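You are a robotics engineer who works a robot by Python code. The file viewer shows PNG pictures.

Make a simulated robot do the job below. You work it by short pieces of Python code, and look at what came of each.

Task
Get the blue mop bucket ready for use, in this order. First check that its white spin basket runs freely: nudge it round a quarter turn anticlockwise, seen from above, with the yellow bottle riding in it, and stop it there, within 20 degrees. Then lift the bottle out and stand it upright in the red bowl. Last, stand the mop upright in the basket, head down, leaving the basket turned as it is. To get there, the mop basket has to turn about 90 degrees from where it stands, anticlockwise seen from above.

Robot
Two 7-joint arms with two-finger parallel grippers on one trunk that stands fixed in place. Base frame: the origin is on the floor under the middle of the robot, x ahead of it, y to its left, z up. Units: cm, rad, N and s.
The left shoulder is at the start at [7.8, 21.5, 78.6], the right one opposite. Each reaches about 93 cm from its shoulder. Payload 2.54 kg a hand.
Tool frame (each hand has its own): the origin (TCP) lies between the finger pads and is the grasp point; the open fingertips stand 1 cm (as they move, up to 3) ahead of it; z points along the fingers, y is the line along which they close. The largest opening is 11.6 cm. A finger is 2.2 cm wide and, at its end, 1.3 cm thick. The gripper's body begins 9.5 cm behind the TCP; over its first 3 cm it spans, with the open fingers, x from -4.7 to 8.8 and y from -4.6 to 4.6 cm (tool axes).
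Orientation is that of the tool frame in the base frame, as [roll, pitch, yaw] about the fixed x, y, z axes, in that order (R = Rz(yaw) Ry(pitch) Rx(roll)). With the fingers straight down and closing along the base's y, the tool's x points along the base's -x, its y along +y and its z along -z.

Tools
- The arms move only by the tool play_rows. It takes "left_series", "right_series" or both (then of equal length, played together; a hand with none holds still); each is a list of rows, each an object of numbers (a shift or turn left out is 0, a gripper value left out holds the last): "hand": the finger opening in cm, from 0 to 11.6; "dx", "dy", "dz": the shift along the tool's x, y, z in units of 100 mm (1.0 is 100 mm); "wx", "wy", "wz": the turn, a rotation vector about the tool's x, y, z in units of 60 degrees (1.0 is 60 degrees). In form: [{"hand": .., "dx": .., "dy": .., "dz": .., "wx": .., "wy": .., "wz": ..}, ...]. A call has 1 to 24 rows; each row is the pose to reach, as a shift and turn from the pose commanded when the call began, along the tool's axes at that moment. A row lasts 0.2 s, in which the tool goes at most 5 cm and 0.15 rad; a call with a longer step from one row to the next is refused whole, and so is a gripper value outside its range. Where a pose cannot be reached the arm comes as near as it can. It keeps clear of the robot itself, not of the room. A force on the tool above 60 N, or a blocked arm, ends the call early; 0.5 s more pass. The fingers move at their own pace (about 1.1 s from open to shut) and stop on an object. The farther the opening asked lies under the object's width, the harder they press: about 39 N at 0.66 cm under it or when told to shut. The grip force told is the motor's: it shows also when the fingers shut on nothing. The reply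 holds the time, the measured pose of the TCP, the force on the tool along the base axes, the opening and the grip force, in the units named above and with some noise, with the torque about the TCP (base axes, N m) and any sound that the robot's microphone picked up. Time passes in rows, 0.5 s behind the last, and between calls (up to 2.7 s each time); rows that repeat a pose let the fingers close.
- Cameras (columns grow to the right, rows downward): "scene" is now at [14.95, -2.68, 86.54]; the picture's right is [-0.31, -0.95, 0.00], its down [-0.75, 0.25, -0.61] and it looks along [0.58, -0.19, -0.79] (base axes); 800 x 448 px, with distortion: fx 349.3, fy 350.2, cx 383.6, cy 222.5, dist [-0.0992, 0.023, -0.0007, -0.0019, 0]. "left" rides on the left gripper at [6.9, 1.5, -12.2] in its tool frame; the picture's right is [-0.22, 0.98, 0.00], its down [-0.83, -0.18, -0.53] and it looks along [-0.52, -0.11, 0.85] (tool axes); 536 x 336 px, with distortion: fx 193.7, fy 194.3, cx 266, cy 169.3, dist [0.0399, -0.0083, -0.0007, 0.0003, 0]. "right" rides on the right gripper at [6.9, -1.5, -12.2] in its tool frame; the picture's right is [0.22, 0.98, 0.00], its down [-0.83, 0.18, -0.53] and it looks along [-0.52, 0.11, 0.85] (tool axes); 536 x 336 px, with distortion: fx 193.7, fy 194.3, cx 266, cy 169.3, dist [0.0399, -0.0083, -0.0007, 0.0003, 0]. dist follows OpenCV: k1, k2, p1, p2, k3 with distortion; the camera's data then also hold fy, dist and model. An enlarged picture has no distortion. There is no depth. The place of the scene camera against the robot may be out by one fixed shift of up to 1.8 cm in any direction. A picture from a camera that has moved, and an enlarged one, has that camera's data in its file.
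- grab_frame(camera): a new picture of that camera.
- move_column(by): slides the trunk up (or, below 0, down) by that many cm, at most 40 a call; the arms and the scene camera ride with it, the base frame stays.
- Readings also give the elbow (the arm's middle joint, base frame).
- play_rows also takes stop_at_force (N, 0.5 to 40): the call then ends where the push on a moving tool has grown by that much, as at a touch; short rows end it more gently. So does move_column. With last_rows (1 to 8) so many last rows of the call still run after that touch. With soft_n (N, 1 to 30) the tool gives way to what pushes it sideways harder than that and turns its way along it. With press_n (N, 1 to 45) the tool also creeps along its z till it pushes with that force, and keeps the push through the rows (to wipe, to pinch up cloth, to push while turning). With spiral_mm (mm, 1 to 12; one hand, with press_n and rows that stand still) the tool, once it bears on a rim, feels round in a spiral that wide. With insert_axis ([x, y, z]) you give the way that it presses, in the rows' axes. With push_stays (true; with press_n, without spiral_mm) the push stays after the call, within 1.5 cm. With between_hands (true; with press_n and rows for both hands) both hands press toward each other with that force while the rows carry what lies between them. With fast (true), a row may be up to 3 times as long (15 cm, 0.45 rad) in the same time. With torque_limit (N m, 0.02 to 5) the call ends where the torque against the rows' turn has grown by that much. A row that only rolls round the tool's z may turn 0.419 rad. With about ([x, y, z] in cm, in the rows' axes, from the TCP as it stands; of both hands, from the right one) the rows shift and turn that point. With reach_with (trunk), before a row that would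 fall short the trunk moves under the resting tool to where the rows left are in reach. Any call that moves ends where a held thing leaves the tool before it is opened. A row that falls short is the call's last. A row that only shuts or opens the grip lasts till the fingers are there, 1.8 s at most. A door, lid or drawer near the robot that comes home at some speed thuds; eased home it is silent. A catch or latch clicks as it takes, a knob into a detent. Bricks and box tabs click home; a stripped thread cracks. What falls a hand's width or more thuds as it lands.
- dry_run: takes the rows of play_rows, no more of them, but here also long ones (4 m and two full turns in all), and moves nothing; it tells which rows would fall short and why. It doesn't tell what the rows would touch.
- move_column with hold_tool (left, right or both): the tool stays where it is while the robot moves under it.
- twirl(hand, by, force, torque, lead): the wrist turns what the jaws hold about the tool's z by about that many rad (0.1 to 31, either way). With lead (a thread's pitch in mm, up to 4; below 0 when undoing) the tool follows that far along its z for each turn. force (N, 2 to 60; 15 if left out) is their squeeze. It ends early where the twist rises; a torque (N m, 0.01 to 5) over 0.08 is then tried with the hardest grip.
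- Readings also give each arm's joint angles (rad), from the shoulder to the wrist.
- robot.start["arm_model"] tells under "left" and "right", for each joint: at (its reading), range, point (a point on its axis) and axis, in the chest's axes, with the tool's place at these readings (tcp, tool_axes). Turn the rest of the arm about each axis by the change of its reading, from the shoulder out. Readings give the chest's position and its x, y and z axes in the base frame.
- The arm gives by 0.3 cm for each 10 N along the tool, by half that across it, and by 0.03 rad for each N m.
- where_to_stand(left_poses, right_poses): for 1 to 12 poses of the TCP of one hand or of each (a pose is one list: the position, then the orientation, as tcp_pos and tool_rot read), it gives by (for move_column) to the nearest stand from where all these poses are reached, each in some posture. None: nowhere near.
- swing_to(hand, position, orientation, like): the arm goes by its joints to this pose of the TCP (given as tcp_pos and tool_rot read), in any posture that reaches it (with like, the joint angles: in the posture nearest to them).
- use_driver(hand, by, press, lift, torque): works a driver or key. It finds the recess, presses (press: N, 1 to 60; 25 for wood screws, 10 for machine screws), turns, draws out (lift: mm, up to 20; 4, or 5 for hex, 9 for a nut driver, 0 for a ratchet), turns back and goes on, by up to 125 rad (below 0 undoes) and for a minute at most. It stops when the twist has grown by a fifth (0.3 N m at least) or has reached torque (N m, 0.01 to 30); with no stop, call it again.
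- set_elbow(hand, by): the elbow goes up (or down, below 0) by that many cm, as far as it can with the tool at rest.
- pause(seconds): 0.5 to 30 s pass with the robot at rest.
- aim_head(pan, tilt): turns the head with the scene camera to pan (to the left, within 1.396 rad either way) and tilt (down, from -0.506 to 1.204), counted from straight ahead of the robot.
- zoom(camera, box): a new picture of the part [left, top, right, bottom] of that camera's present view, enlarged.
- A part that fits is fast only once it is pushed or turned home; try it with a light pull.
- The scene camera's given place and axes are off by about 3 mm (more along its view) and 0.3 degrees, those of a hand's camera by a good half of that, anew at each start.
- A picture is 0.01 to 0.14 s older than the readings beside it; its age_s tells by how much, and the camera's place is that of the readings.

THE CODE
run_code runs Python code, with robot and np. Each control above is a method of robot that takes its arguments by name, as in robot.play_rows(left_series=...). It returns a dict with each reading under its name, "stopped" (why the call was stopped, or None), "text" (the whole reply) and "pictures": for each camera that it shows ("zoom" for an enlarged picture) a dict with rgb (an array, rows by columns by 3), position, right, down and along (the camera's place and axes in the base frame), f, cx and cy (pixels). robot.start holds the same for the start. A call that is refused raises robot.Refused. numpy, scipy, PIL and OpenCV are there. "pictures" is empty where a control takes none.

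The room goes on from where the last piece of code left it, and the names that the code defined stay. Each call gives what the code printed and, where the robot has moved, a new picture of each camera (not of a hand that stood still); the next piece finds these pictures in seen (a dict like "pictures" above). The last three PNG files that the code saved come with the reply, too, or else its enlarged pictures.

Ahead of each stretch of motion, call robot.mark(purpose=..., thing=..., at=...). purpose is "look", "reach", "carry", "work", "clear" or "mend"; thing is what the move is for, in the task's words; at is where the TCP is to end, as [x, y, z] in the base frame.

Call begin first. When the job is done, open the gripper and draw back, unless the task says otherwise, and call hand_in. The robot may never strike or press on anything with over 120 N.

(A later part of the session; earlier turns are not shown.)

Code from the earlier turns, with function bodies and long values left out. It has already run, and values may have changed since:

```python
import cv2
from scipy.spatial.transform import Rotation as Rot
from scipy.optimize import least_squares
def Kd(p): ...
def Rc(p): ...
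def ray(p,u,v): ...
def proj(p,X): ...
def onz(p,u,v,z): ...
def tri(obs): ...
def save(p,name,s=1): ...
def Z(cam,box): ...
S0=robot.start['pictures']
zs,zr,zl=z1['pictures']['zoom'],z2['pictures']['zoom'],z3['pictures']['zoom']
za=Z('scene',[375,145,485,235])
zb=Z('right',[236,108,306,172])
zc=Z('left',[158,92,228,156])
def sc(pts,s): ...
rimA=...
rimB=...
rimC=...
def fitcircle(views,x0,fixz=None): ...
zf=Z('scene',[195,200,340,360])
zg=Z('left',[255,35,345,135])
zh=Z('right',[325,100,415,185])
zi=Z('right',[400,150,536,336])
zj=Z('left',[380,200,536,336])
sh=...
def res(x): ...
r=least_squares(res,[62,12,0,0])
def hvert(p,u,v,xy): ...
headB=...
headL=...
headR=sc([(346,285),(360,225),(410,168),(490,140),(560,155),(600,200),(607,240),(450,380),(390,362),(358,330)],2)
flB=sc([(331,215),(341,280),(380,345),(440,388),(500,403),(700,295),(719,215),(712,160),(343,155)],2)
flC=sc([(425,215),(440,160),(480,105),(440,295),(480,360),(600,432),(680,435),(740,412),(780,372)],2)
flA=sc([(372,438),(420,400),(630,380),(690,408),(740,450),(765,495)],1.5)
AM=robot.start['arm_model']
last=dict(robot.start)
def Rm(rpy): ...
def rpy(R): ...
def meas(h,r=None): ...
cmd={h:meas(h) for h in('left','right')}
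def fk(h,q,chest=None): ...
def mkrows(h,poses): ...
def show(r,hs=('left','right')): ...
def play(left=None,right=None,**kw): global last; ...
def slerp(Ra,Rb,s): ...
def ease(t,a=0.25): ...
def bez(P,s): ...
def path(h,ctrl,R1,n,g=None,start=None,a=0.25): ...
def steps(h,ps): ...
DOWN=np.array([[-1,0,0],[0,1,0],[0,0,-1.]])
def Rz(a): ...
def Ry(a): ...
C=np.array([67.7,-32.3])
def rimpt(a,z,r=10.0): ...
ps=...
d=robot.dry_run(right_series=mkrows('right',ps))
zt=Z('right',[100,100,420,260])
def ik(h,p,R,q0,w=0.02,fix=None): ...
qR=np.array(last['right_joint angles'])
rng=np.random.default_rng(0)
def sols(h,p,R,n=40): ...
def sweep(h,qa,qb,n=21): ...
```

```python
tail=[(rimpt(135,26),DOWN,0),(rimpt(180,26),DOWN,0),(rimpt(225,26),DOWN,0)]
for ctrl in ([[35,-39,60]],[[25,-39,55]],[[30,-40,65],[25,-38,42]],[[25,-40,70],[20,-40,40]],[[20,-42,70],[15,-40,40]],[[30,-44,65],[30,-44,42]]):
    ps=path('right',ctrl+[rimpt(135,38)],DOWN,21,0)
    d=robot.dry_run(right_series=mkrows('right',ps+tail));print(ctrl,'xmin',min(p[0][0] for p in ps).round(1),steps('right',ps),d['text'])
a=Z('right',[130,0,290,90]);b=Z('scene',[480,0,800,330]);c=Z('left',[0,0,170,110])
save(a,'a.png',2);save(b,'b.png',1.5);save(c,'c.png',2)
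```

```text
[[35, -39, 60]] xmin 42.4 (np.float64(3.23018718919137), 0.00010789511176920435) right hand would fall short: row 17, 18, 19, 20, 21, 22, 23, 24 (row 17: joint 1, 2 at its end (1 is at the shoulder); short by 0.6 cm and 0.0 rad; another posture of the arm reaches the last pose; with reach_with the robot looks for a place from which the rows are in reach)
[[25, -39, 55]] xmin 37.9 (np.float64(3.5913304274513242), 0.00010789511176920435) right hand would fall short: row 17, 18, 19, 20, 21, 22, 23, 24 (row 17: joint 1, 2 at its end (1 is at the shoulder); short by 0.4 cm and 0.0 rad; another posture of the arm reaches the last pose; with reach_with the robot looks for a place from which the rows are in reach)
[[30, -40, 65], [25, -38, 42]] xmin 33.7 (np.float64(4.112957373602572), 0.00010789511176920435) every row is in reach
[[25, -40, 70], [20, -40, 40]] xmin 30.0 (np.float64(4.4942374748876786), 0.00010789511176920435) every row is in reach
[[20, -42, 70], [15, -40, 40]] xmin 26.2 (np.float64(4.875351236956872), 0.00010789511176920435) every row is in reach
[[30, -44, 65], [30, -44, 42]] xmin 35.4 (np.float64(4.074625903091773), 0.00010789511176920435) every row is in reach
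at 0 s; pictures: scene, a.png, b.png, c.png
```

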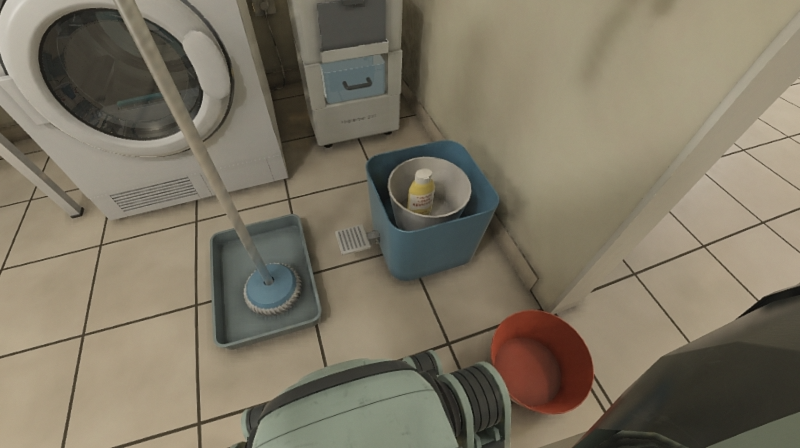

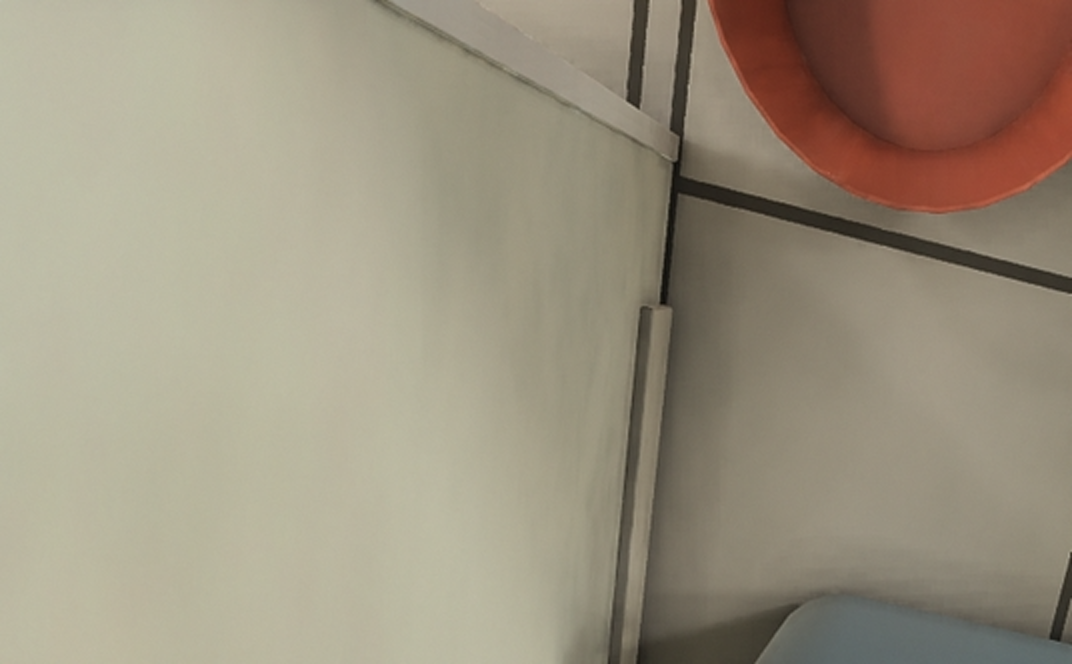

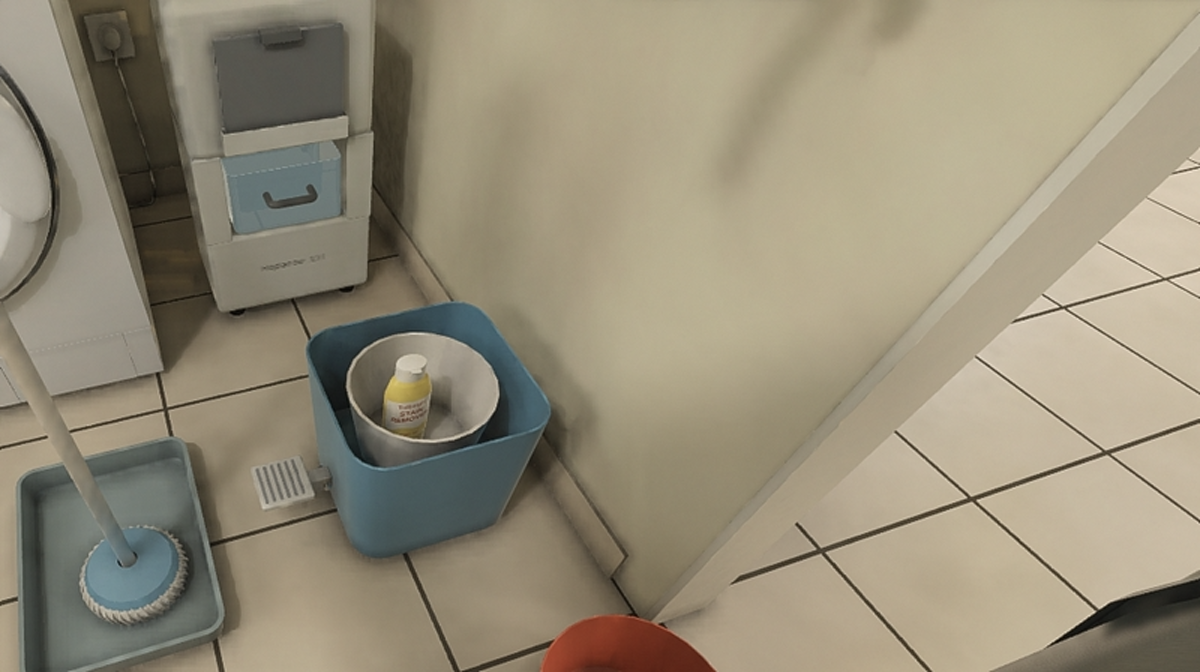

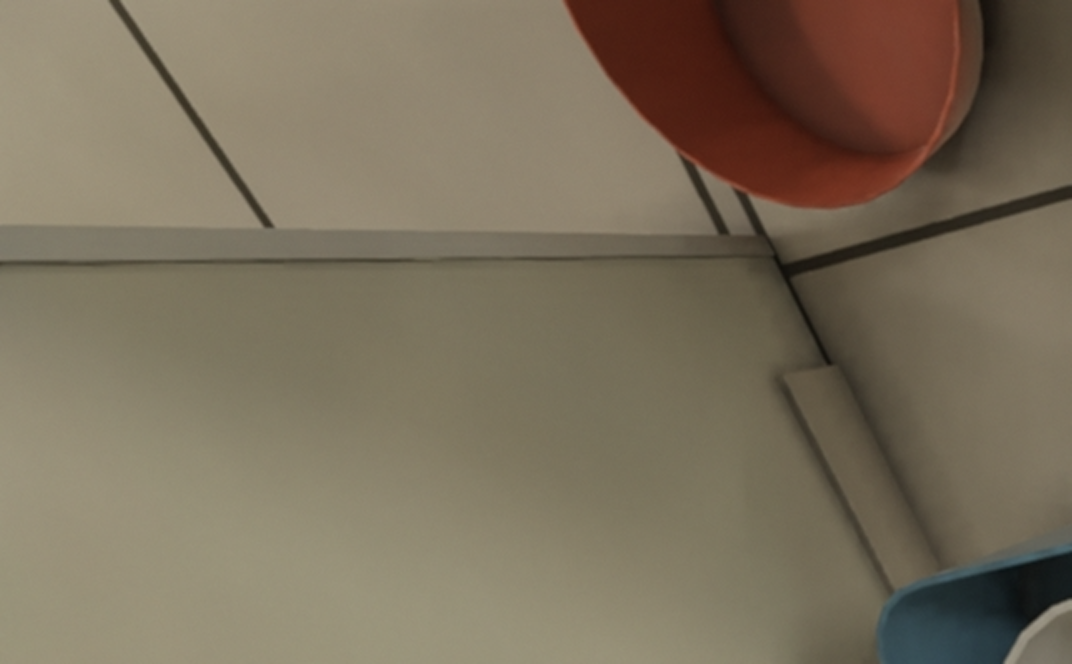

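```python
ps=path('right',[[30,-40,65],[25,-39,42],rimpt(135,35)],Rz(-45)@DOWN,21,lambda t:max(0,11.6*(1-max(0,t-0.3)/0.5)))
tail=[(rimpt(135,26),Rz(-45)@DOWN,0),(rimpt(180,26),DOWN,0),(rimpt(225,26),Rz(45)@DOWN,0)]
d=robot.dry_run(right_series=mkrows('right',ps+tail));print(d['text'],steps('right',ps))
if d['text'].startswith('every'):
    robot.mark(purpose='reach',thing='white spin basket',at=[float(x) for x in rimpt(135,26)])
    r=play(right=ps)
```

```text
every row is in reach (np.float64(4.220004234943004), 0.049829018541639965)
time: 4.5
left_tcp_pos: [53.86, 0.96, 86.7]
left_tool_rot: [3.141, 0.001, 3.141]
left_wrist_force: [0.3, 0.1, 0.0]
left_moment: [0.0, 0.01, 0.0]
left_finger_gap: 11.61
left_grip_force: 0.1
left_joint angles: [2.114, 0.225, -1.47, 1.18, -1.14, 1.958, -2.073]
left_elbow: [37.1, 27.45, 96.52]
right_tcp_pos: [60.7, -25.36, 35.06]
right_tool_rot: [-3.136, -0.001, 2.356]
right_wrist_force: [-0.9, 0.0, -0.4]
right_moment: [-0.03, 0.02, -0.04]
right_finger_gap: 0.0
right_grip_force: 32.4
right_joint angles: [0.777, 0.579, -0.812, 1.328, 0.89, -1.628, 1.262]
right_elbow: [30.01, -39.38, 58.12]
right joints allow a turn about the tool's z of: [2.618, -4.363]
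trunk travel left (down, up): [-2.2, 26.7]
chest position: [4.79, 0.06, 78.42]
chest axes: [[1.0, 0.0, 0.0], [0.0, 1.0, 0.0], [0.0, 0.0, 1.0]]
head pan, tilt: [-0.318, 0.915]
at 5 s; pictures: scene, right
```

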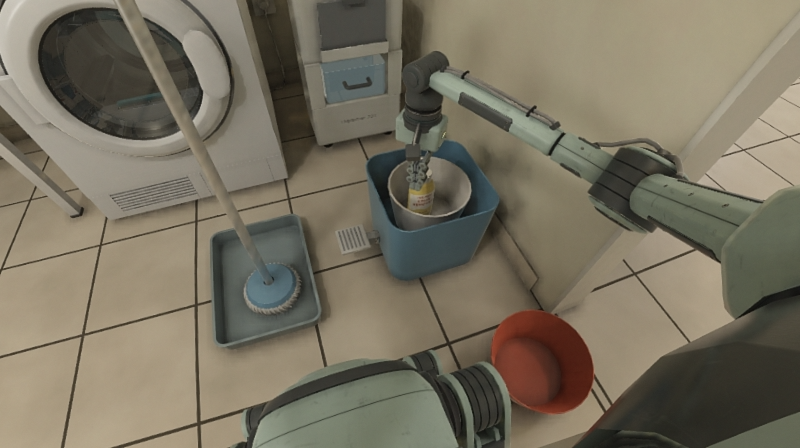

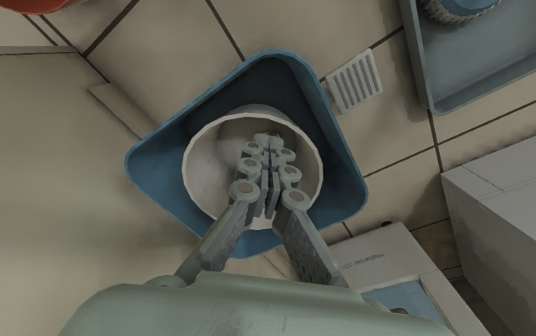

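```python
S1=dict(seen)
h1=Z('right',[165,95,340,245]); s1=Z('scene',[370,130,480,230]); h1b=Z('right',[115,40,380,270])
save(h1,'a.png',2);save(s1,'b.png',1.5);save(h1b,'c.png',2)
print(h1['position'],S1['right']['position'],s1['position'])
```

```text
[ 54.71 -21.49  47.28] [ 54.71 -21.49  47.28] [14.95 -2.68 86.45]
at 5 s; pictures: a.png, b.png, c.png
```

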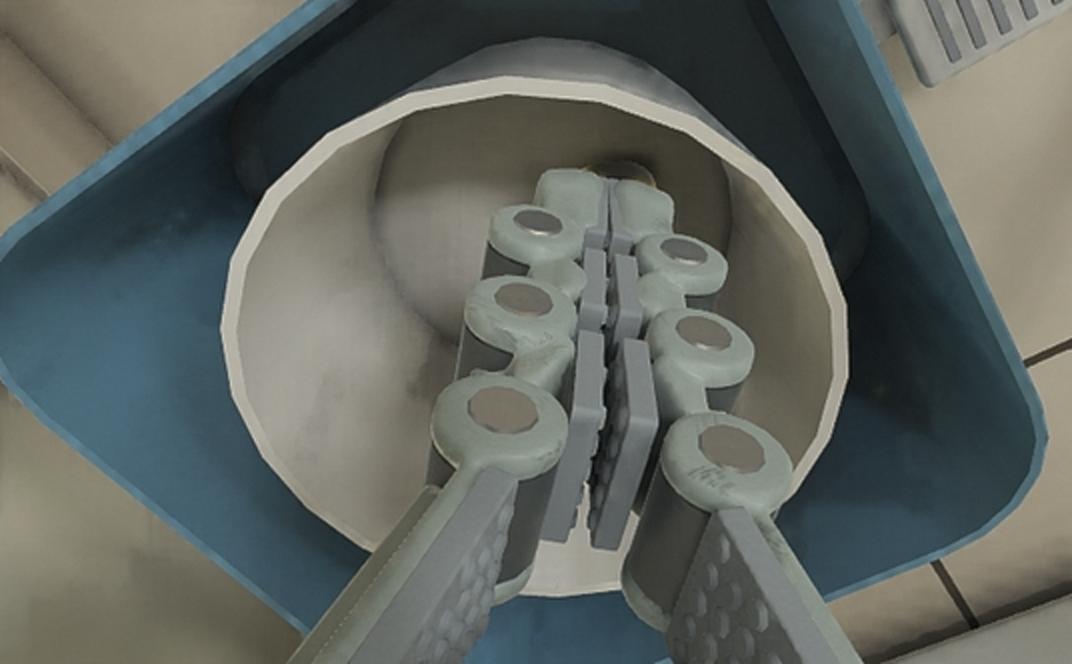

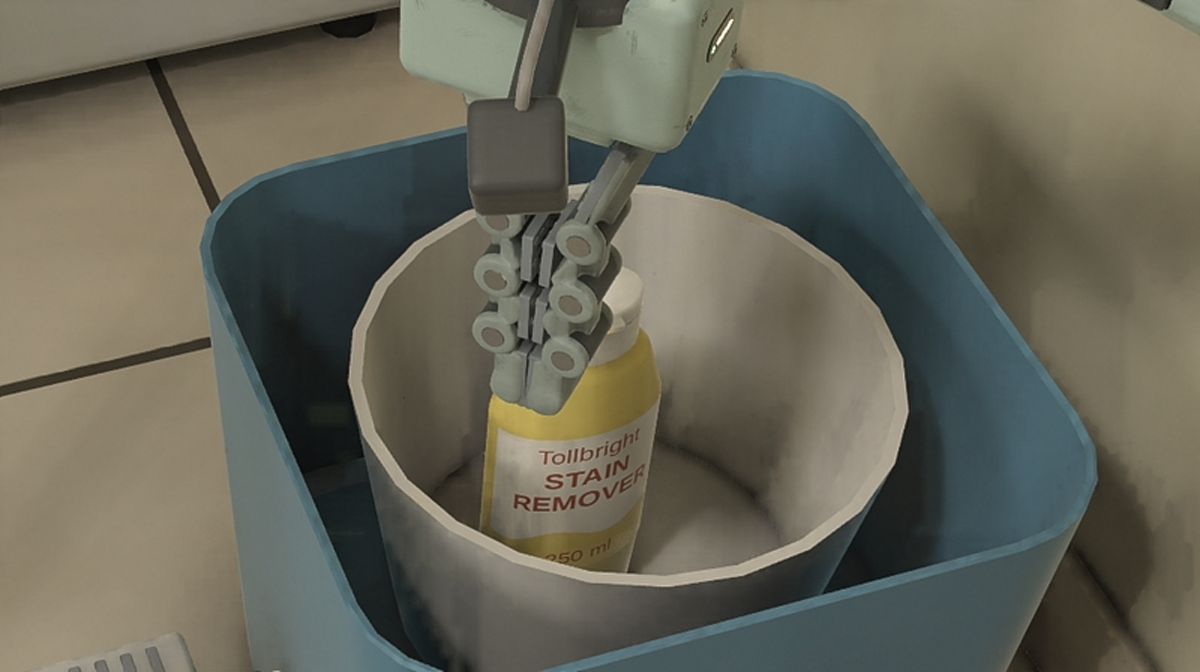

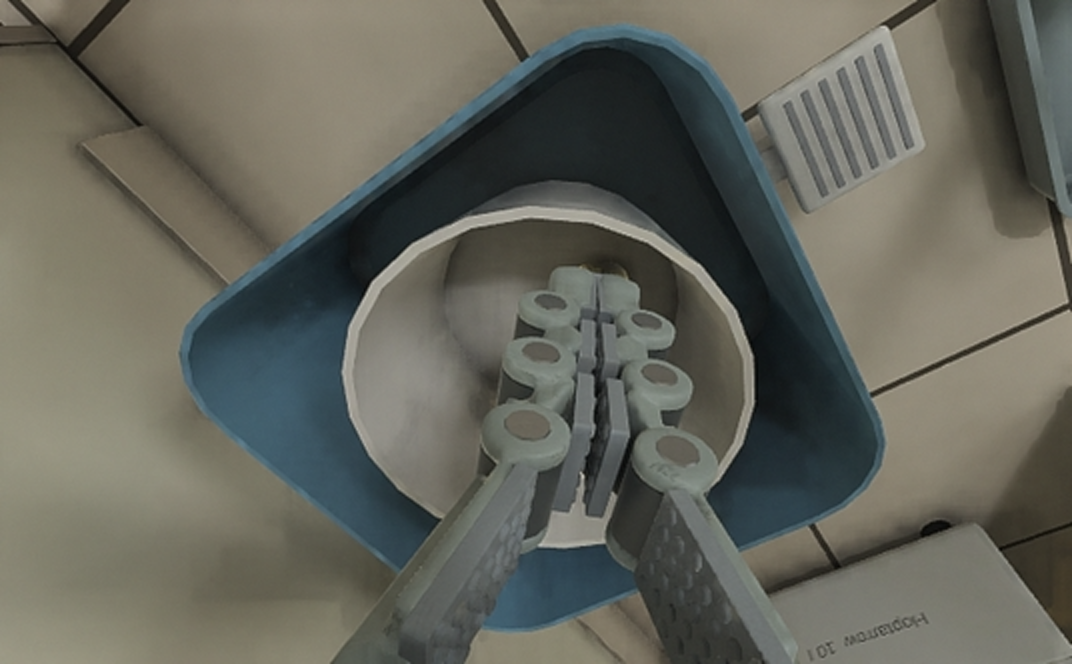

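```python
rimH=sc([(220,329),(230,259),(266,191),(328,132),(410,92),(507,75),(609,84),(700,119),(772,172),(822,236),(847,308),(849,376),(831,440),(798,493),(560,597),(610,594),(355,546),(303,506),(260,455),(231,395)],2)
for z in (23,24,25,26): print(z,fitcircle([(h1,rimH)],[67,-33,26,10],z), fitcircle([(zb,rimB)],[67,-33,26,10],z)[0])
print(fitcircle([(h1,rimH),(zb,rimB)],[67,-33,26,10]))
print(fitcircle([(h1,rimH),(zb,rimB),(zc,rimC),(za,rimA)],[67,-33,26,10]))
# bucket rim edges from close view
for z in (24,25,26,27):
    print(z,[onz(h1b,*p,z)[:2] for p in sc([(380,170),(800,225),(320,510),(790,535)],2)])
# fingertip
p,R=meas('right')
o,rr=ray(h1,*sc([(610,178)],2)[0]);o=R.T@(o-p);rr=R.T@rr
print('tip',o+rr*(1.1-o[0])/rr[0])
X,e=tri([(h1,*sc([(610,178)],2)[0]),(s1,*sc([(523,404)],1.5)[0])]);print(R.T@(X-p),e)
for a_,b_ in [((538,222),(564,360)),((682,250),(492,337)),((522,298),(570,305)),((703,331),(494,279)),((503,409),(579,248))]:
    X,e=tri([(h1,*sc([a_],2)[0]),(s1,*sc([b_],1.5)[0])]);print(R.T@(X-p),e)
```

```text
23 (array([ 68.34, -32.9 ,  26.  ,  10.75]), np.float64(0.028230154140743254)) [ 68.55 -32.31  26.    10.63]
24 (array([ 67.77, -32.43,  23.51,  10.31]), np.float64(0.027067462453457068)) [ 68.12 -32.43  26.13  10.47]
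25 (array([ 67.21, -31.96,  26.  ,   9.87]), np.float64(0.025904770803309232)) [ 67.68 -32.55  26.    10.32]
26 (array([ 66.65, -31.49, -53.69,   9.42]), np.float64(0.024742079081167934)) [ 67.25 -32.67 -53.71  10.16]
(array([ 68.07, -32.47,  23.81,  10.47]), np.float64(0.13854881596575566))
(array([ 67.72, -32.21,  24.31,  10.34]), np.float64(0.3155764177480745))
24 [array([ 54.51, -31.43]), array([ 65.56, -18.26]), array([ 66.52, -47.63]), array([ 82.78, -25.68])]
25 [array([ 54.52, -31.  ]), array([ 65.09, -18.4 ]), array([ 66.01, -46.51]), array([ 81.58, -25.5 ])]
26 [array([ 54.53, -30.57]), array([ 64.63, -18.54]), array([ 65.5 , -45.39]), array([ 80.37, -25.32])]
27 [array([ 54.54, -30.15]), array([ 64.16, -18.68]), array([ 65.  , -44.27]), array([ 79.17, -25.14])]
tip [ 1.1  -0.06  2.54]
[ 1.76 -0.01  1.13] [0.22, 0.22]
[ 2.04 -1.18 -1.64] [0.14, 0.14]
[ 1.91  1.04 -1.38] [0.29, 0.29]
[ 2.41 -1.28 -4.29] [0.13, 0.13]
[ 2.22  0.99 -4.02] [0.3, 0.3]
[ 2.86 -1.4  -6.88] [0.03, 0.03]
at 5 s; pictures: none, as the robot has not moved
```

```python
C=np.array([67.85,-32.45])
R135=Rz(-45)@DOWN
r=play(right=path('right',[rimpt(135,27.6,10.05)],R135,5))
r=play(right=[(rimpt(135,27.6-0.14*i,10.05),R135,None) for i in range(1,25)],stop_at_force=2.5)
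a=Z('scene',[365,140,475,240]);b=Z('right',[190,90,350,210]);save(a,'a.png',1.5);save(b,'b.png',2)
```

```text
time: 6.0
left_tcp_pos: [53.86, 0.97, 86.7]
left_tool_rot: [3.141, 0.001, 3.141]
left_wrist_force: [-0.3, 0.2, -0.4]
left_moment: [0.0, -0.01, 0.01]
left_finger_gap: 11.61
left_grip_force: 0.2
left_joint angles: [2.114, 0.227, -1.47, 1.18, -1.14, 1.958, -2.073]
left_elbow: [37.1, 27.45, 96.52]
right_tcp_pos: [60.48, -25.7, 27.63]
right_tool_rot: [-3.136, 0.002, 2.359]
right_wrist_force: [0.8, -0.1, 0.2]
right_moment: [0.01, 0.01, -0.01]
right_finger_gap: 0.0
right_grip_force: 31.9
right_joint angles: [0.717, 0.52, -0.836, 1.169, 0.834, -1.47, 1.197]
right_elbow: [29.05, -37.73, 56.02]
right joints allow a turn about the tool's z of: [2.618, -4.363]
trunk travel left (down, up): [-2.2, 26.7]
chest position: [4.79, 0.06, 78.42]
chest axes: [[1.0, 0.0, 0.0001], [0.0, 1.0, 0.0], [-0.0001, 0.0, 1.0]]
head pan, tilt: [-0.318, 0.915]
time: 9.1
left_tcp_pos: [53.86, 0.97, 86.69]
left_tool_rot: [3.141, -0.001, 3.141]
left_wrist_force: [0.8, 0.1, -0.5]
left_moment: [0.01, 0.0, 0.03]
left_finger_gap: 11.61
left_grip_force: 0.0
left_joint angles: [2.114, 0.225, -1.47, 1.18, -1.14, 1.958, -2.073]
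left_elbow: [37.1, 27.45, 96.52]
right_tcp_pos: [60.96, -25.54, 26.31]
right_tool_rot: [-3.138, 0.002, 2.359]
right_wrist_force: [-0.5, 0.3, 0.1]
right_moment: [0.03, 0.01, 0.01]
right_finger_gap: 0.0
right_grip_force: 33.2
right_joint angles: [0.714, 0.501, -0.84, 1.127, 0.824, -1.442, 1.182]
right_elbow: [29.13, -37.03, 55.61]
right joints allow a turn about the tool's z of: [2.618, -4.363]
trunk travel left (down, up): [-2.1, 26.8]
chest position: [4.79, 0.06, 78.42]
chest axes: [[1.0, 0.0, 0.0], [0.0, 1.0, 0.0], [0.0, 0.0, 1.0]]
head pan, tilt: [-0.318, 0.915]
stopped in row 13 (right hand): the force on the tool changed by as much as was asked; the commanded pose now lies on the row's line, as far along as the tool got
at 9 s; pictures: scene, right, a.png, b.png
```

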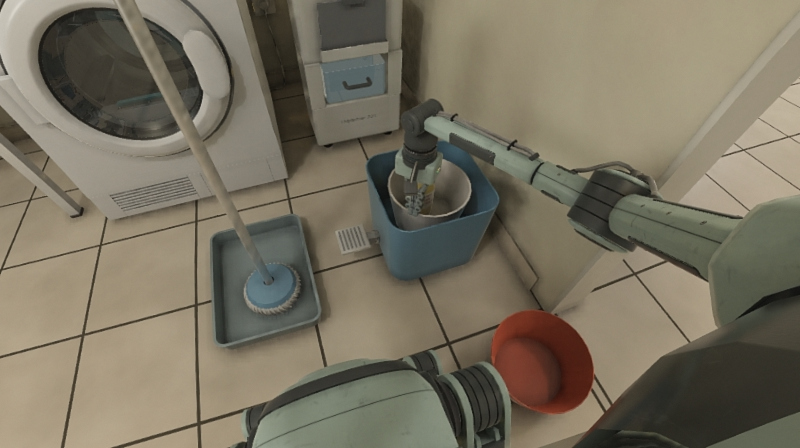

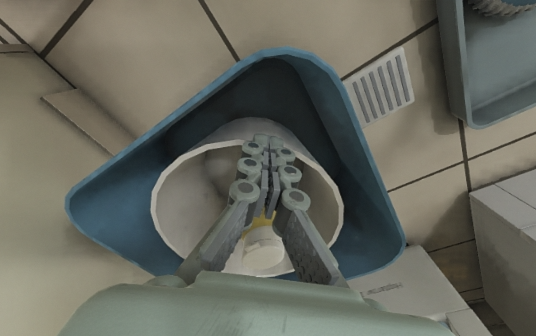

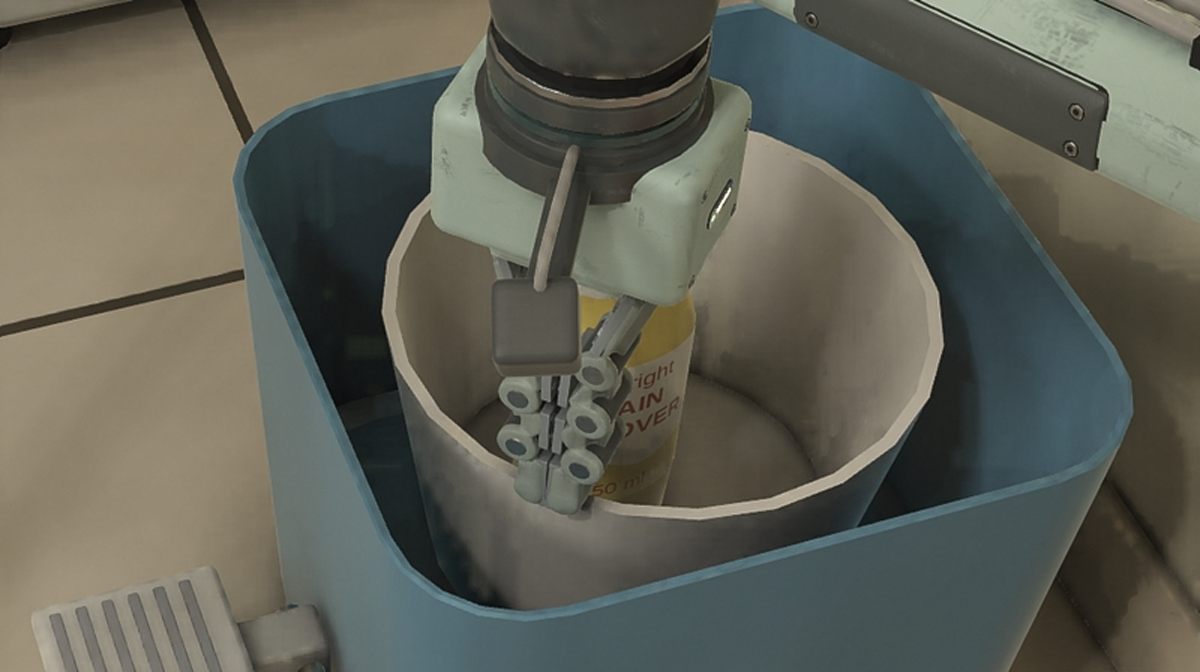

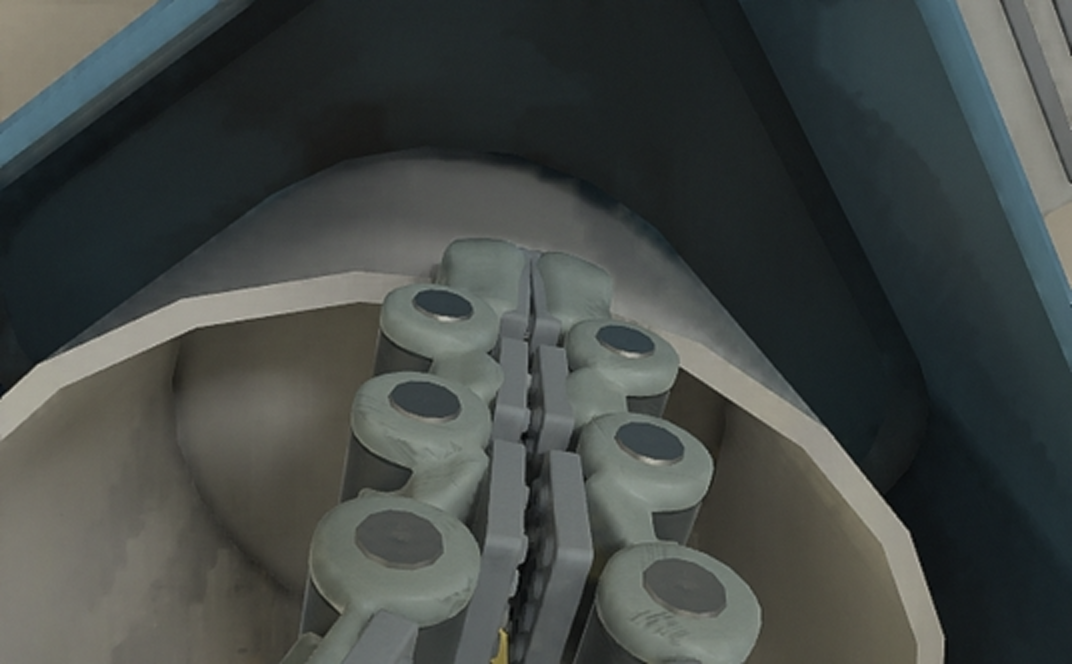

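```python
z0=26.31
cmd['right']=(rimpt(135,z0,10.05),R135)
ps=[(rimpt(135,z0,10.05),R135,None)]*2
for i in range(1,21):
    a_=90*ease(i/20,0.25);ps.append((rimpt(135+a_,z0,10.05),Rz(-45+a_)@DOWN,None))
print(steps('right',ps))
robot.mark(purpose='work',thing='white spin basket',at=[float(x) for x in rimpt(225,z0,10.05)])
r=play(right=ps,press_n=4)
a=Z('scene',[370,140,490,240]);h2=Z('right',[140,110,360,290]);save(a,'a.png',1.5);save(h2,'b.png',2)
```

```text
(np.float64(1.0519527204831782), 0.10471975511965989)
time: 13.8
left_tcp_pos: [53.84, 0.98, 86.72]
left_tool_rot: [3.141, 0.001, 3.141]
left_wrist_force: [0.3, -0.1, 0.3]
left_moment: [0.0, 0.02, -0.03]
left_finger_gap: 11.61
left_grip_force: 0.0
left_joint angles: [2.114, 0.225, -1.47, 1.18, -1.14, 1.958, -2.073]
left_elbow: [37.1, 27.45, 96.52]
right_tcp_pos: [60.88, -39.75, 26.08]
right_tool_rot: [-3.138, 0.005, -2.358]
right_wrist_force: [0.4, -1.3, 4.6]
right_moment: [-0.02, 0.0, 0.01]
right_finger_gap: 0.0
right_grip_force: 33.0
right_joint angles: [0.792, 0.703, -0.955, 0.969, 1.068, -1.29, -0.63]
right_elbow: [28.21, -42.89, 60.07]
right joints allow a turn about the tool's z of: [4.363, -2.443]
trunk travel left (down, up): [-2.1, 26.8]
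chest position: [4.77, 0.07, 78.43]
chest axes: [[1.0, 0.0, 0.0005], [0.0, 1.0, -0.0003], [-0.0005, 0.0003, 1.0]]
head pan, tilt: [-0.318, 0.915]
at 14 s; pictures: scene, right, a.png, b.png
```

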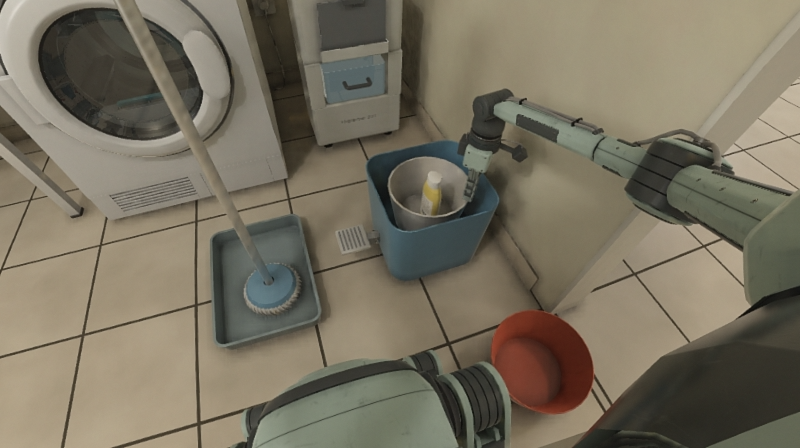

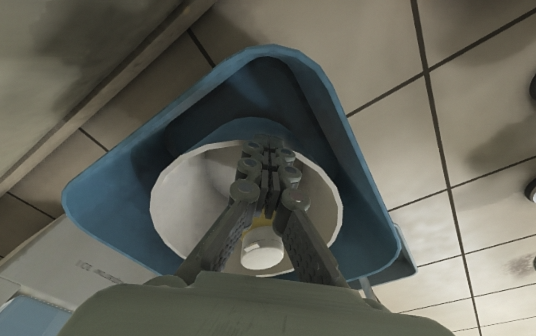

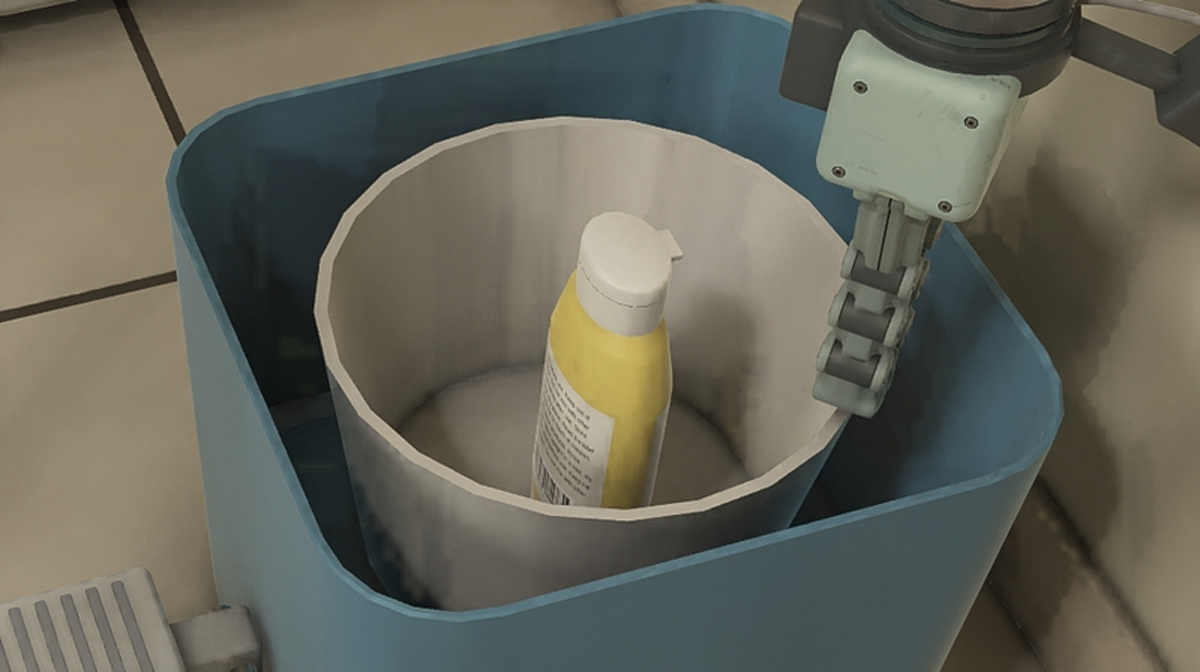

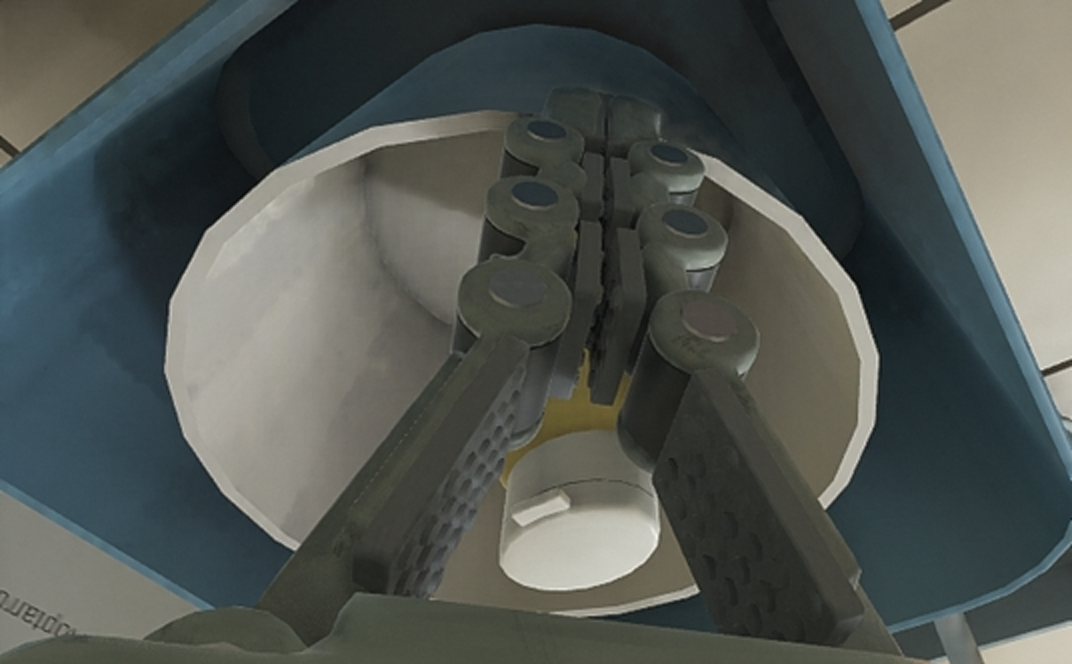

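```python
s2=a
zc_=28.4
def ang(v): return np.degrees(np.arctan2(v[1],v[0]))
c0=onz(za,*sc([(548,216)],1.5)[0],29);t0=[onz(za,*p,28.8) for p in sc([(551,261),(591,251)],1.5)]
c1=onz(s2,*sc([(626,252)],1.5)[0],29);t1=[onz(s2,*p,28.8) for p in sc([(683,254),(669,229)],1.5)]
print(c0,ang((t0[0]+t0[1])/2-c0),ang(t0[1]-t0[0]));print(c1,ang((t1[0]+t1[1])/2-c1),ang(t1[1]-t1[0]))
print(tri([(s2,*sc([(626,252)],1.5)[0]),(h2,*sc([(580,543)],2)[0])]))
for z in (27.5,28,28.5,29): print(z,onz(h2,*sc([(580,541)],2)[0],z),onz(zb,*sc([(588,412)],2)[0],z))
capo=sc([(499,555),(515,578),(550,590),(600,585),(640,562),(659,527),(645,502),(610,492),(575,497),(520,525)],2)
P=np.array([onz(h2,u,v,28.2)[:2] for u,v in capo],np.float32);print(cv2.fitEllipse(P))
# heights on the bottle (first scene zoom), shoulder and cap base, widths
for nm,(u,v) in dict(capL=(483,272),capR=(606,252),shL=(441,338),shR=(631,318),top=(548,216)).items():
    print(nm,hvert(za,*sc([(u,v)],1.5)[0],c0[:2]))
```

```text
[ 67.92 -29.95  29.  ] -176.34268817233075 -89.405070172661
[ 66.   -31.91  29.  ] -86.80177089939166 -1.7946679313859744
(array([ 66.34, -32.31,  27.94]), [0.45, 0.45])
27.5 [ 66.07 -32.21  27.5 ] [ 68.55 -30.36  27.5 ]
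28 [ 65.65 -32.83  28.  ] [ 68.32 -30.44  28.  ]
28.5 [ 65.22 -33.46  28.5 ] [ 68.08 -30.51  28.5 ]
29 [ 64.8  -34.08  29.  ] [ 67.85 -30.59  29.  ]
((65.56745910644531, -32.96244812011719), (3.1049296855926514, 4.283533573150635), 104.53994750976562)
capL [ 68.72 -28.27  26.25]
capR [ 66.96 -31.67  27.78]
shL [ 69.17 -27.18  23.02]
shR [ 66.36 -32.62  25.02]
top [ 67.92 -29.95  29.  ]
at 14 s; pictures: none, as the robot has not moved
```

```python
B=np.array([65.9,-32.4]);RB=Ry(-8)@DOWN
print(RB[:,2])
cmd['right']=(rimpt(225,26.0,10.05),Rz(45)@DOWN)
p0=cmd['right'][0]
ps=path('right',[p0+[0,0,7],p0+[0,0,8],[B[0],B[1],33.0]],RB,12)
ps=[(p,slerp(Rz(45)@DOWN,RB,ease(max(0,(i+1-2)/10))),float(np.clip((i+1-3)*8/6,0,8))) for i,(p,R,g) in enumerate(ps)]
tail=[([B[0],B[1],21.5],RB,8),([B[0],B[1],41],RB,8),([24.5,-42.5,36],RB,8),([24.5,-42.5,9.5],RB,8)]
d=robot.dry_run(right_series=mkrows('right',ps+tail));print(d['text'],steps('right',ps))
if d['text'].startswith('every'):
    robot.mark(purpose='reach',thing='yellow bottle',at=[65.9,-32.4,21.5])
    r=play(right=ps)
    s3=Z('scene',[370,130,490,240]);h3=Z('right',[160,60,370,260]);save(s3,'a.png',1.5);save(h3,'b.png',2)
```

```text
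[ 0.14  0.   -0.99]
every row is in reach (np.float64(1.6288545180741032), 0.10627702721190517)
time: 16.6
left_tcp_pos: [53.86, 0.97, 86.7]
left_tool_rot: [3.141, -0.001, 3.141]
left_wrist_force: [-0.5, -0.5, -0.3]
left_moment: [0.0, -0.01, 0.0]
left_finger_gap: 11.61
left_grip_force: 0.0
left_joint angles: [2.114, 0.225, -1.47, 1.18, -1.14, 1.958, -2.073]
left_elbow: [37.1, 27.45, 96.52]
right_tcp_pos: [65.92, -32.52, 32.92]
right_tool_rot: [-3.142, 0.136, -3.14]
right_wrist_force: [-0.3, -0.2, 0.4]
right_moment: [0.03, -0.02, 0.0]
right_finger_gap: 7.96
right_grip_force: 0.1
right_joint angles: [0.819, 0.632, -0.84, 1.133, 0.911, -1.377, 0.302]
right_elbow: [30.02, -40.98, 59.8]
right joints allow a turn about the tool's z of: [3.665, -3.316]
trunk travel left (down, up): [-2.1, 26.8]
chest position: [4.79, 0.06, 78.42]
chest axes: [[1.0, 0.0, 0.0], [0.0, 1.0, 0.0], [0.0, 0.0, 1.0]]
head pan, tilt: [-0.318, 0.915]
at 17 s; pictures: scene, right, a.png, b.png
```

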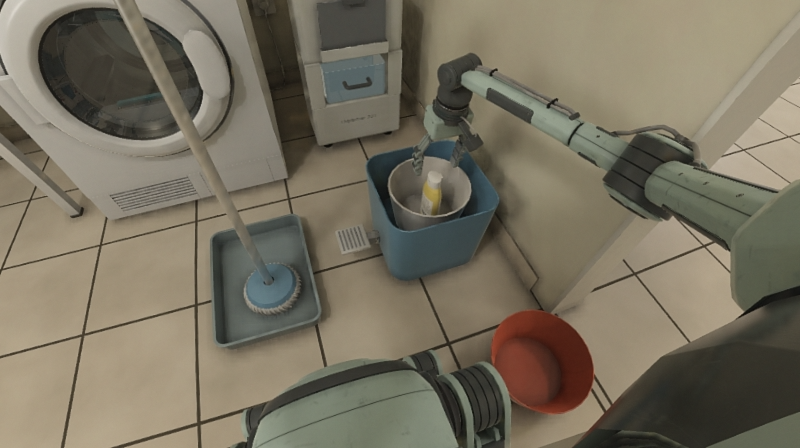

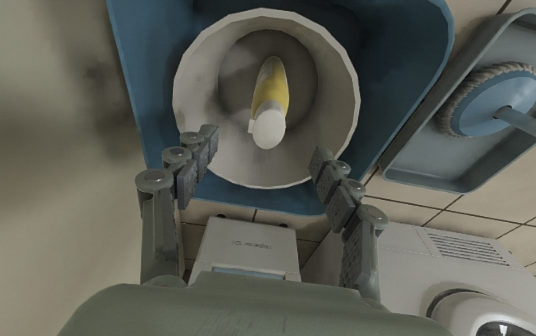

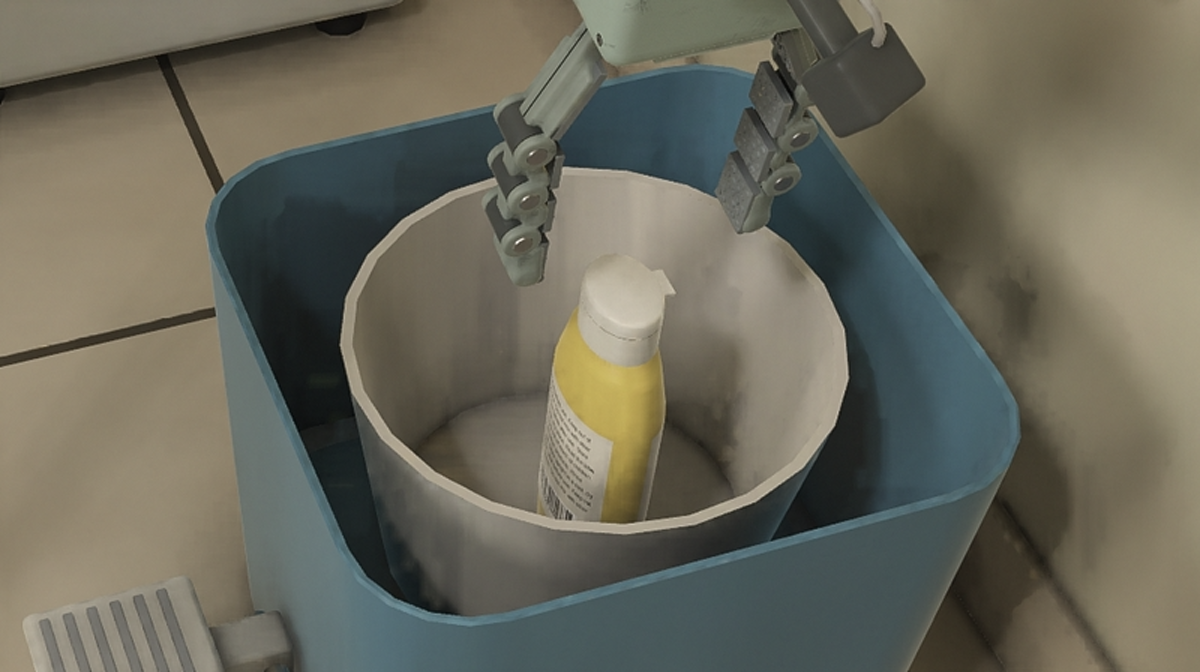

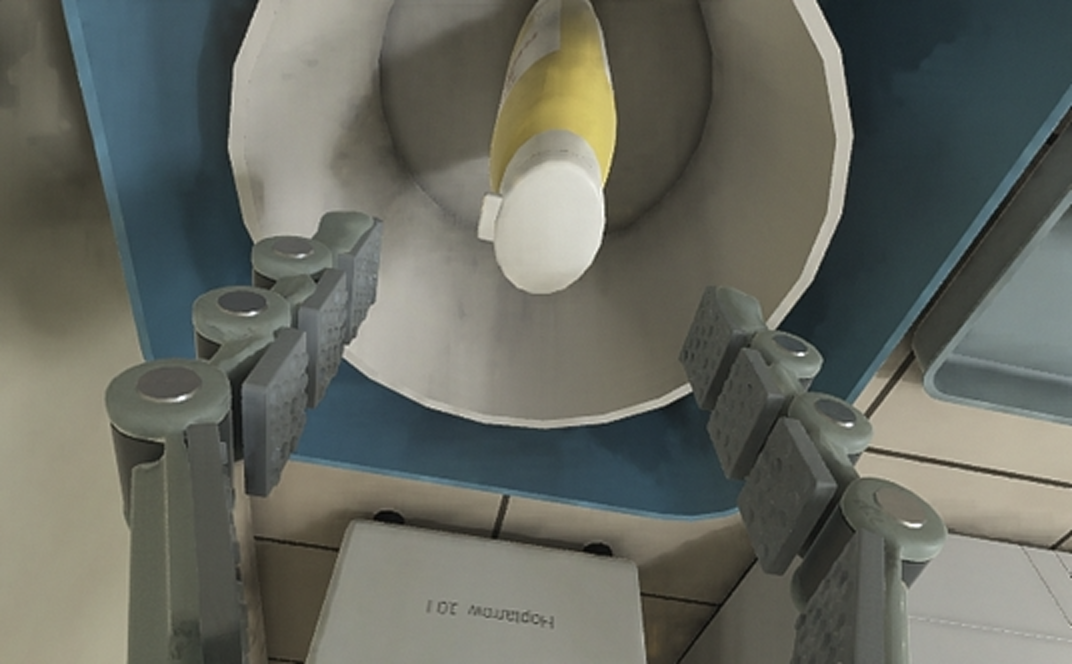

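```python
cap3=sc([(494,238),(503,196),(528,170),(560,162),(590,176),(605,215),(598,255),(575,283),(543,294),(512,282),(498,262)],2)
for z in (27.5,28): 
    P=np.array([onz(h3,u,v,z)[:2] for u,v in cap3],np.float32);print(z,cv2.fitEllipse(P))
print(tri([(h3,*sc([(550,231)],2)[0]),(h2,*sc([(580,543)],2)[0])]))
t=[onz(h3,*p,27.6) for p in sc([(485,194),(478,238)],2)];print(ang(t[1]-t[0]))
t=[onz(s3,*p,28.8) for p in sc([(676,293),(662,269)],1.5)];print(ang(t[1]-t[0]),onz(s3,*sc([(622,291)],1.5)[0],29))
h3b=Z('right',[165,0,370,195]);save(h3b,'a.png',2)
sref=Z('scene',[375,145,485,235]);save(sref,'b.png',1.5)
```

```text
27.5 ((66.4073486328125, -32.291263580322266), (3.1622838973999023, 4.274620056152344), 91.45875549316406)
28 ((66.13859558105469, -32.342960357666016), (3.067716121673584, 4.146788597106934), 91.45867156982422)
(array([ 66.15, -32.26,  27.63]), [0.12, 0.12])
1.006203650481291
-0.9215599539430244 [ 65.98 -31.85  29.  ]
at 17 s; pictures: a.png, b.png
```

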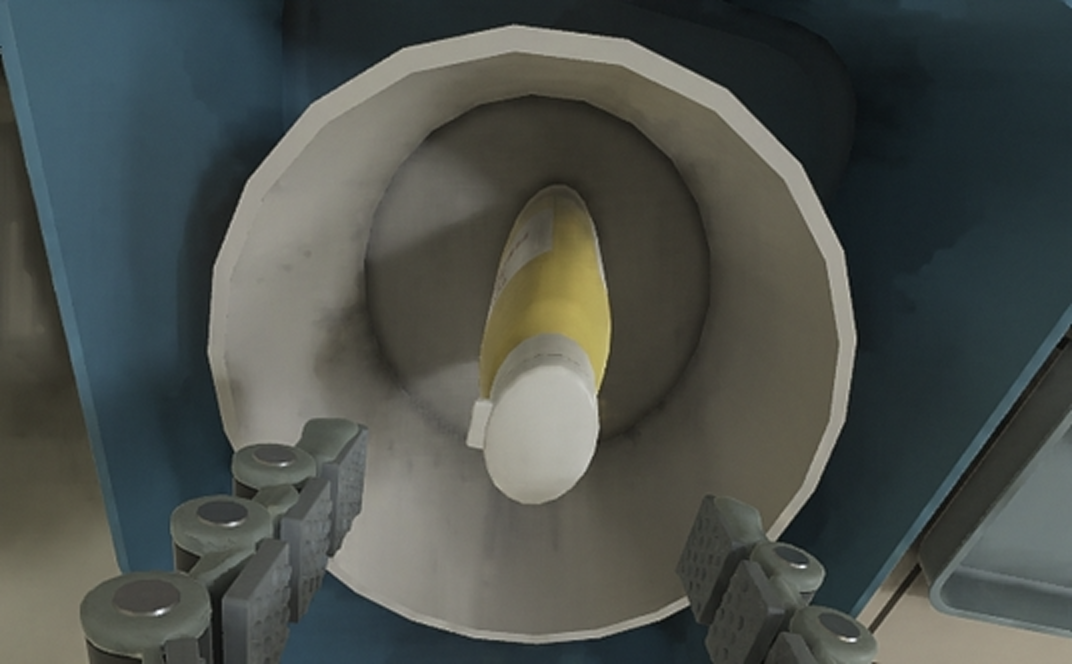

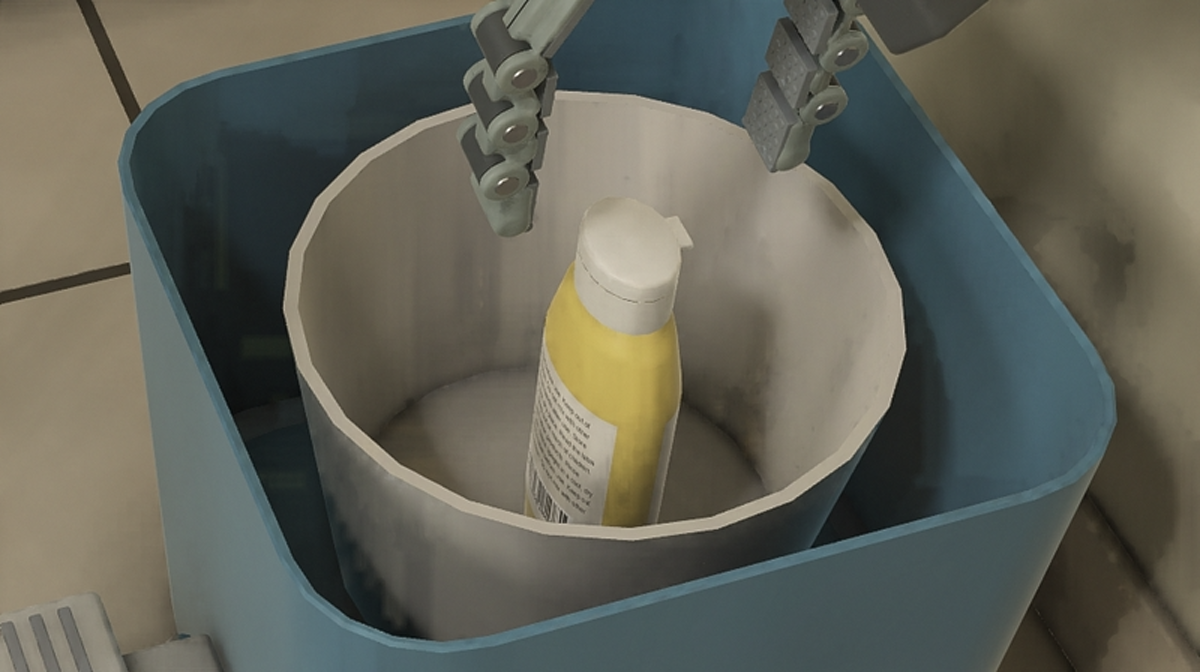

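```python
rim3=sc([(208,352),(214,268),(245,182),(308,104),(402,48),(516,24),(631,39),(727,88),(800,162),(844,249),(858,338),(847,419),(820,489),(585,640),(530,645),(472,640),(417,627),(363,603),(218,422)],2)
for z in (23.5,23.8,24.1): print(z,fitcircle([(h3b,rim3)],[67,-33,26,10],z))
fl3=sc([(366,275),(375,218),(398,168),(430,130),(477,103),(533,94),(587,102),(635,124),(675,160),(700,208),(711,262),(704,325),(670,395),(385,365)],2)
for z in (11,11.5,12,12.5): print(z,fitcircle([(h3b,fl3)],[67,-33,26,10],z))
B=np.array([66.1,-32.27]);RB1=Rz(1)@RB
ps=path('right',[[B[0],B[1],21.3]],RB1,9,lambda t:8-1.8*t,a=0.35)
r=play(right=ps)
h4=Z('right',[170,70,370,280]);save(h4,'a.png',2)
```

```text
23.5 (array([ 68.2 , -32.4 ,  26.  ,  10.57]), np.float64(0.07227028859857347))
23.8 (array([ 68.04, -32.42, -53.7 ,  10.42]), np.float64(0.07122390411105241))
24.1 (array([ 67.88, -32.45,  26.  ,  10.27]), np.float64(0.07017751962397857))
11 (array([ 68.21, -32.39, -53.69,   8.26]), np.float64(0.06668497318688762))
11.5 (array([ 68.05, -32.41,  26.  ,   8.13]), np.float64(0.06568128598687833))
12 (array([ 67.89, -32.44,  26.  ,   8.01]), np.float64(0.06467759885275941))
12.5 (array([ 67.72, -32.46,  25.99,   7.88]), np.float64(0.06367391171956761))
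time: 18.7
left_tcp_pos: [53.87, 0.97, 86.7]
left_tool_rot: [3.141, -0.001, 3.141]
left_wrist_force: [1.2, -0.2, -0.4]
left_moment: [0.04, -0.02, 0.01]
left_finger_gap: 11.61
left_grip_force: 0.0
left_joint angles: [2.112, 0.227, -1.47, 1.182, -1.14, 1.957, -2.072]
left_elbow: [37.1, 27.45, 96.52]
right_tcp_pos: [66.06, -32.46, 21.37]
right_tool_rot: [-3.141, 0.142, -3.123]
right_wrist_force: [-0.2, 1.0, 0.4]
right_moment: [0.01, -0.01, -0.02]
right_finger_gap: 6.17
right_grip_force: 0.0
right_joint angles: [0.78, 0.469, -0.885, 0.761, 0.888, -1.103, 0.147]
right_elbow: [31.34, -35.8, 56.58]
right joints allow a turn about the tool's z of: [3.316, -3.142]
trunk travel left (down, up): [-2.1, 26.8]
chest position: [4.87, 0.0, 78.6]
chest axes: [[1.0, 0.0, 0.0], [0.0, 1.0, 0.0], [0.0, 0.0, 1.0]]
head pan, tilt: [-0.318, 0.915]
at 19 s; pictures: scene, right, a.png
```

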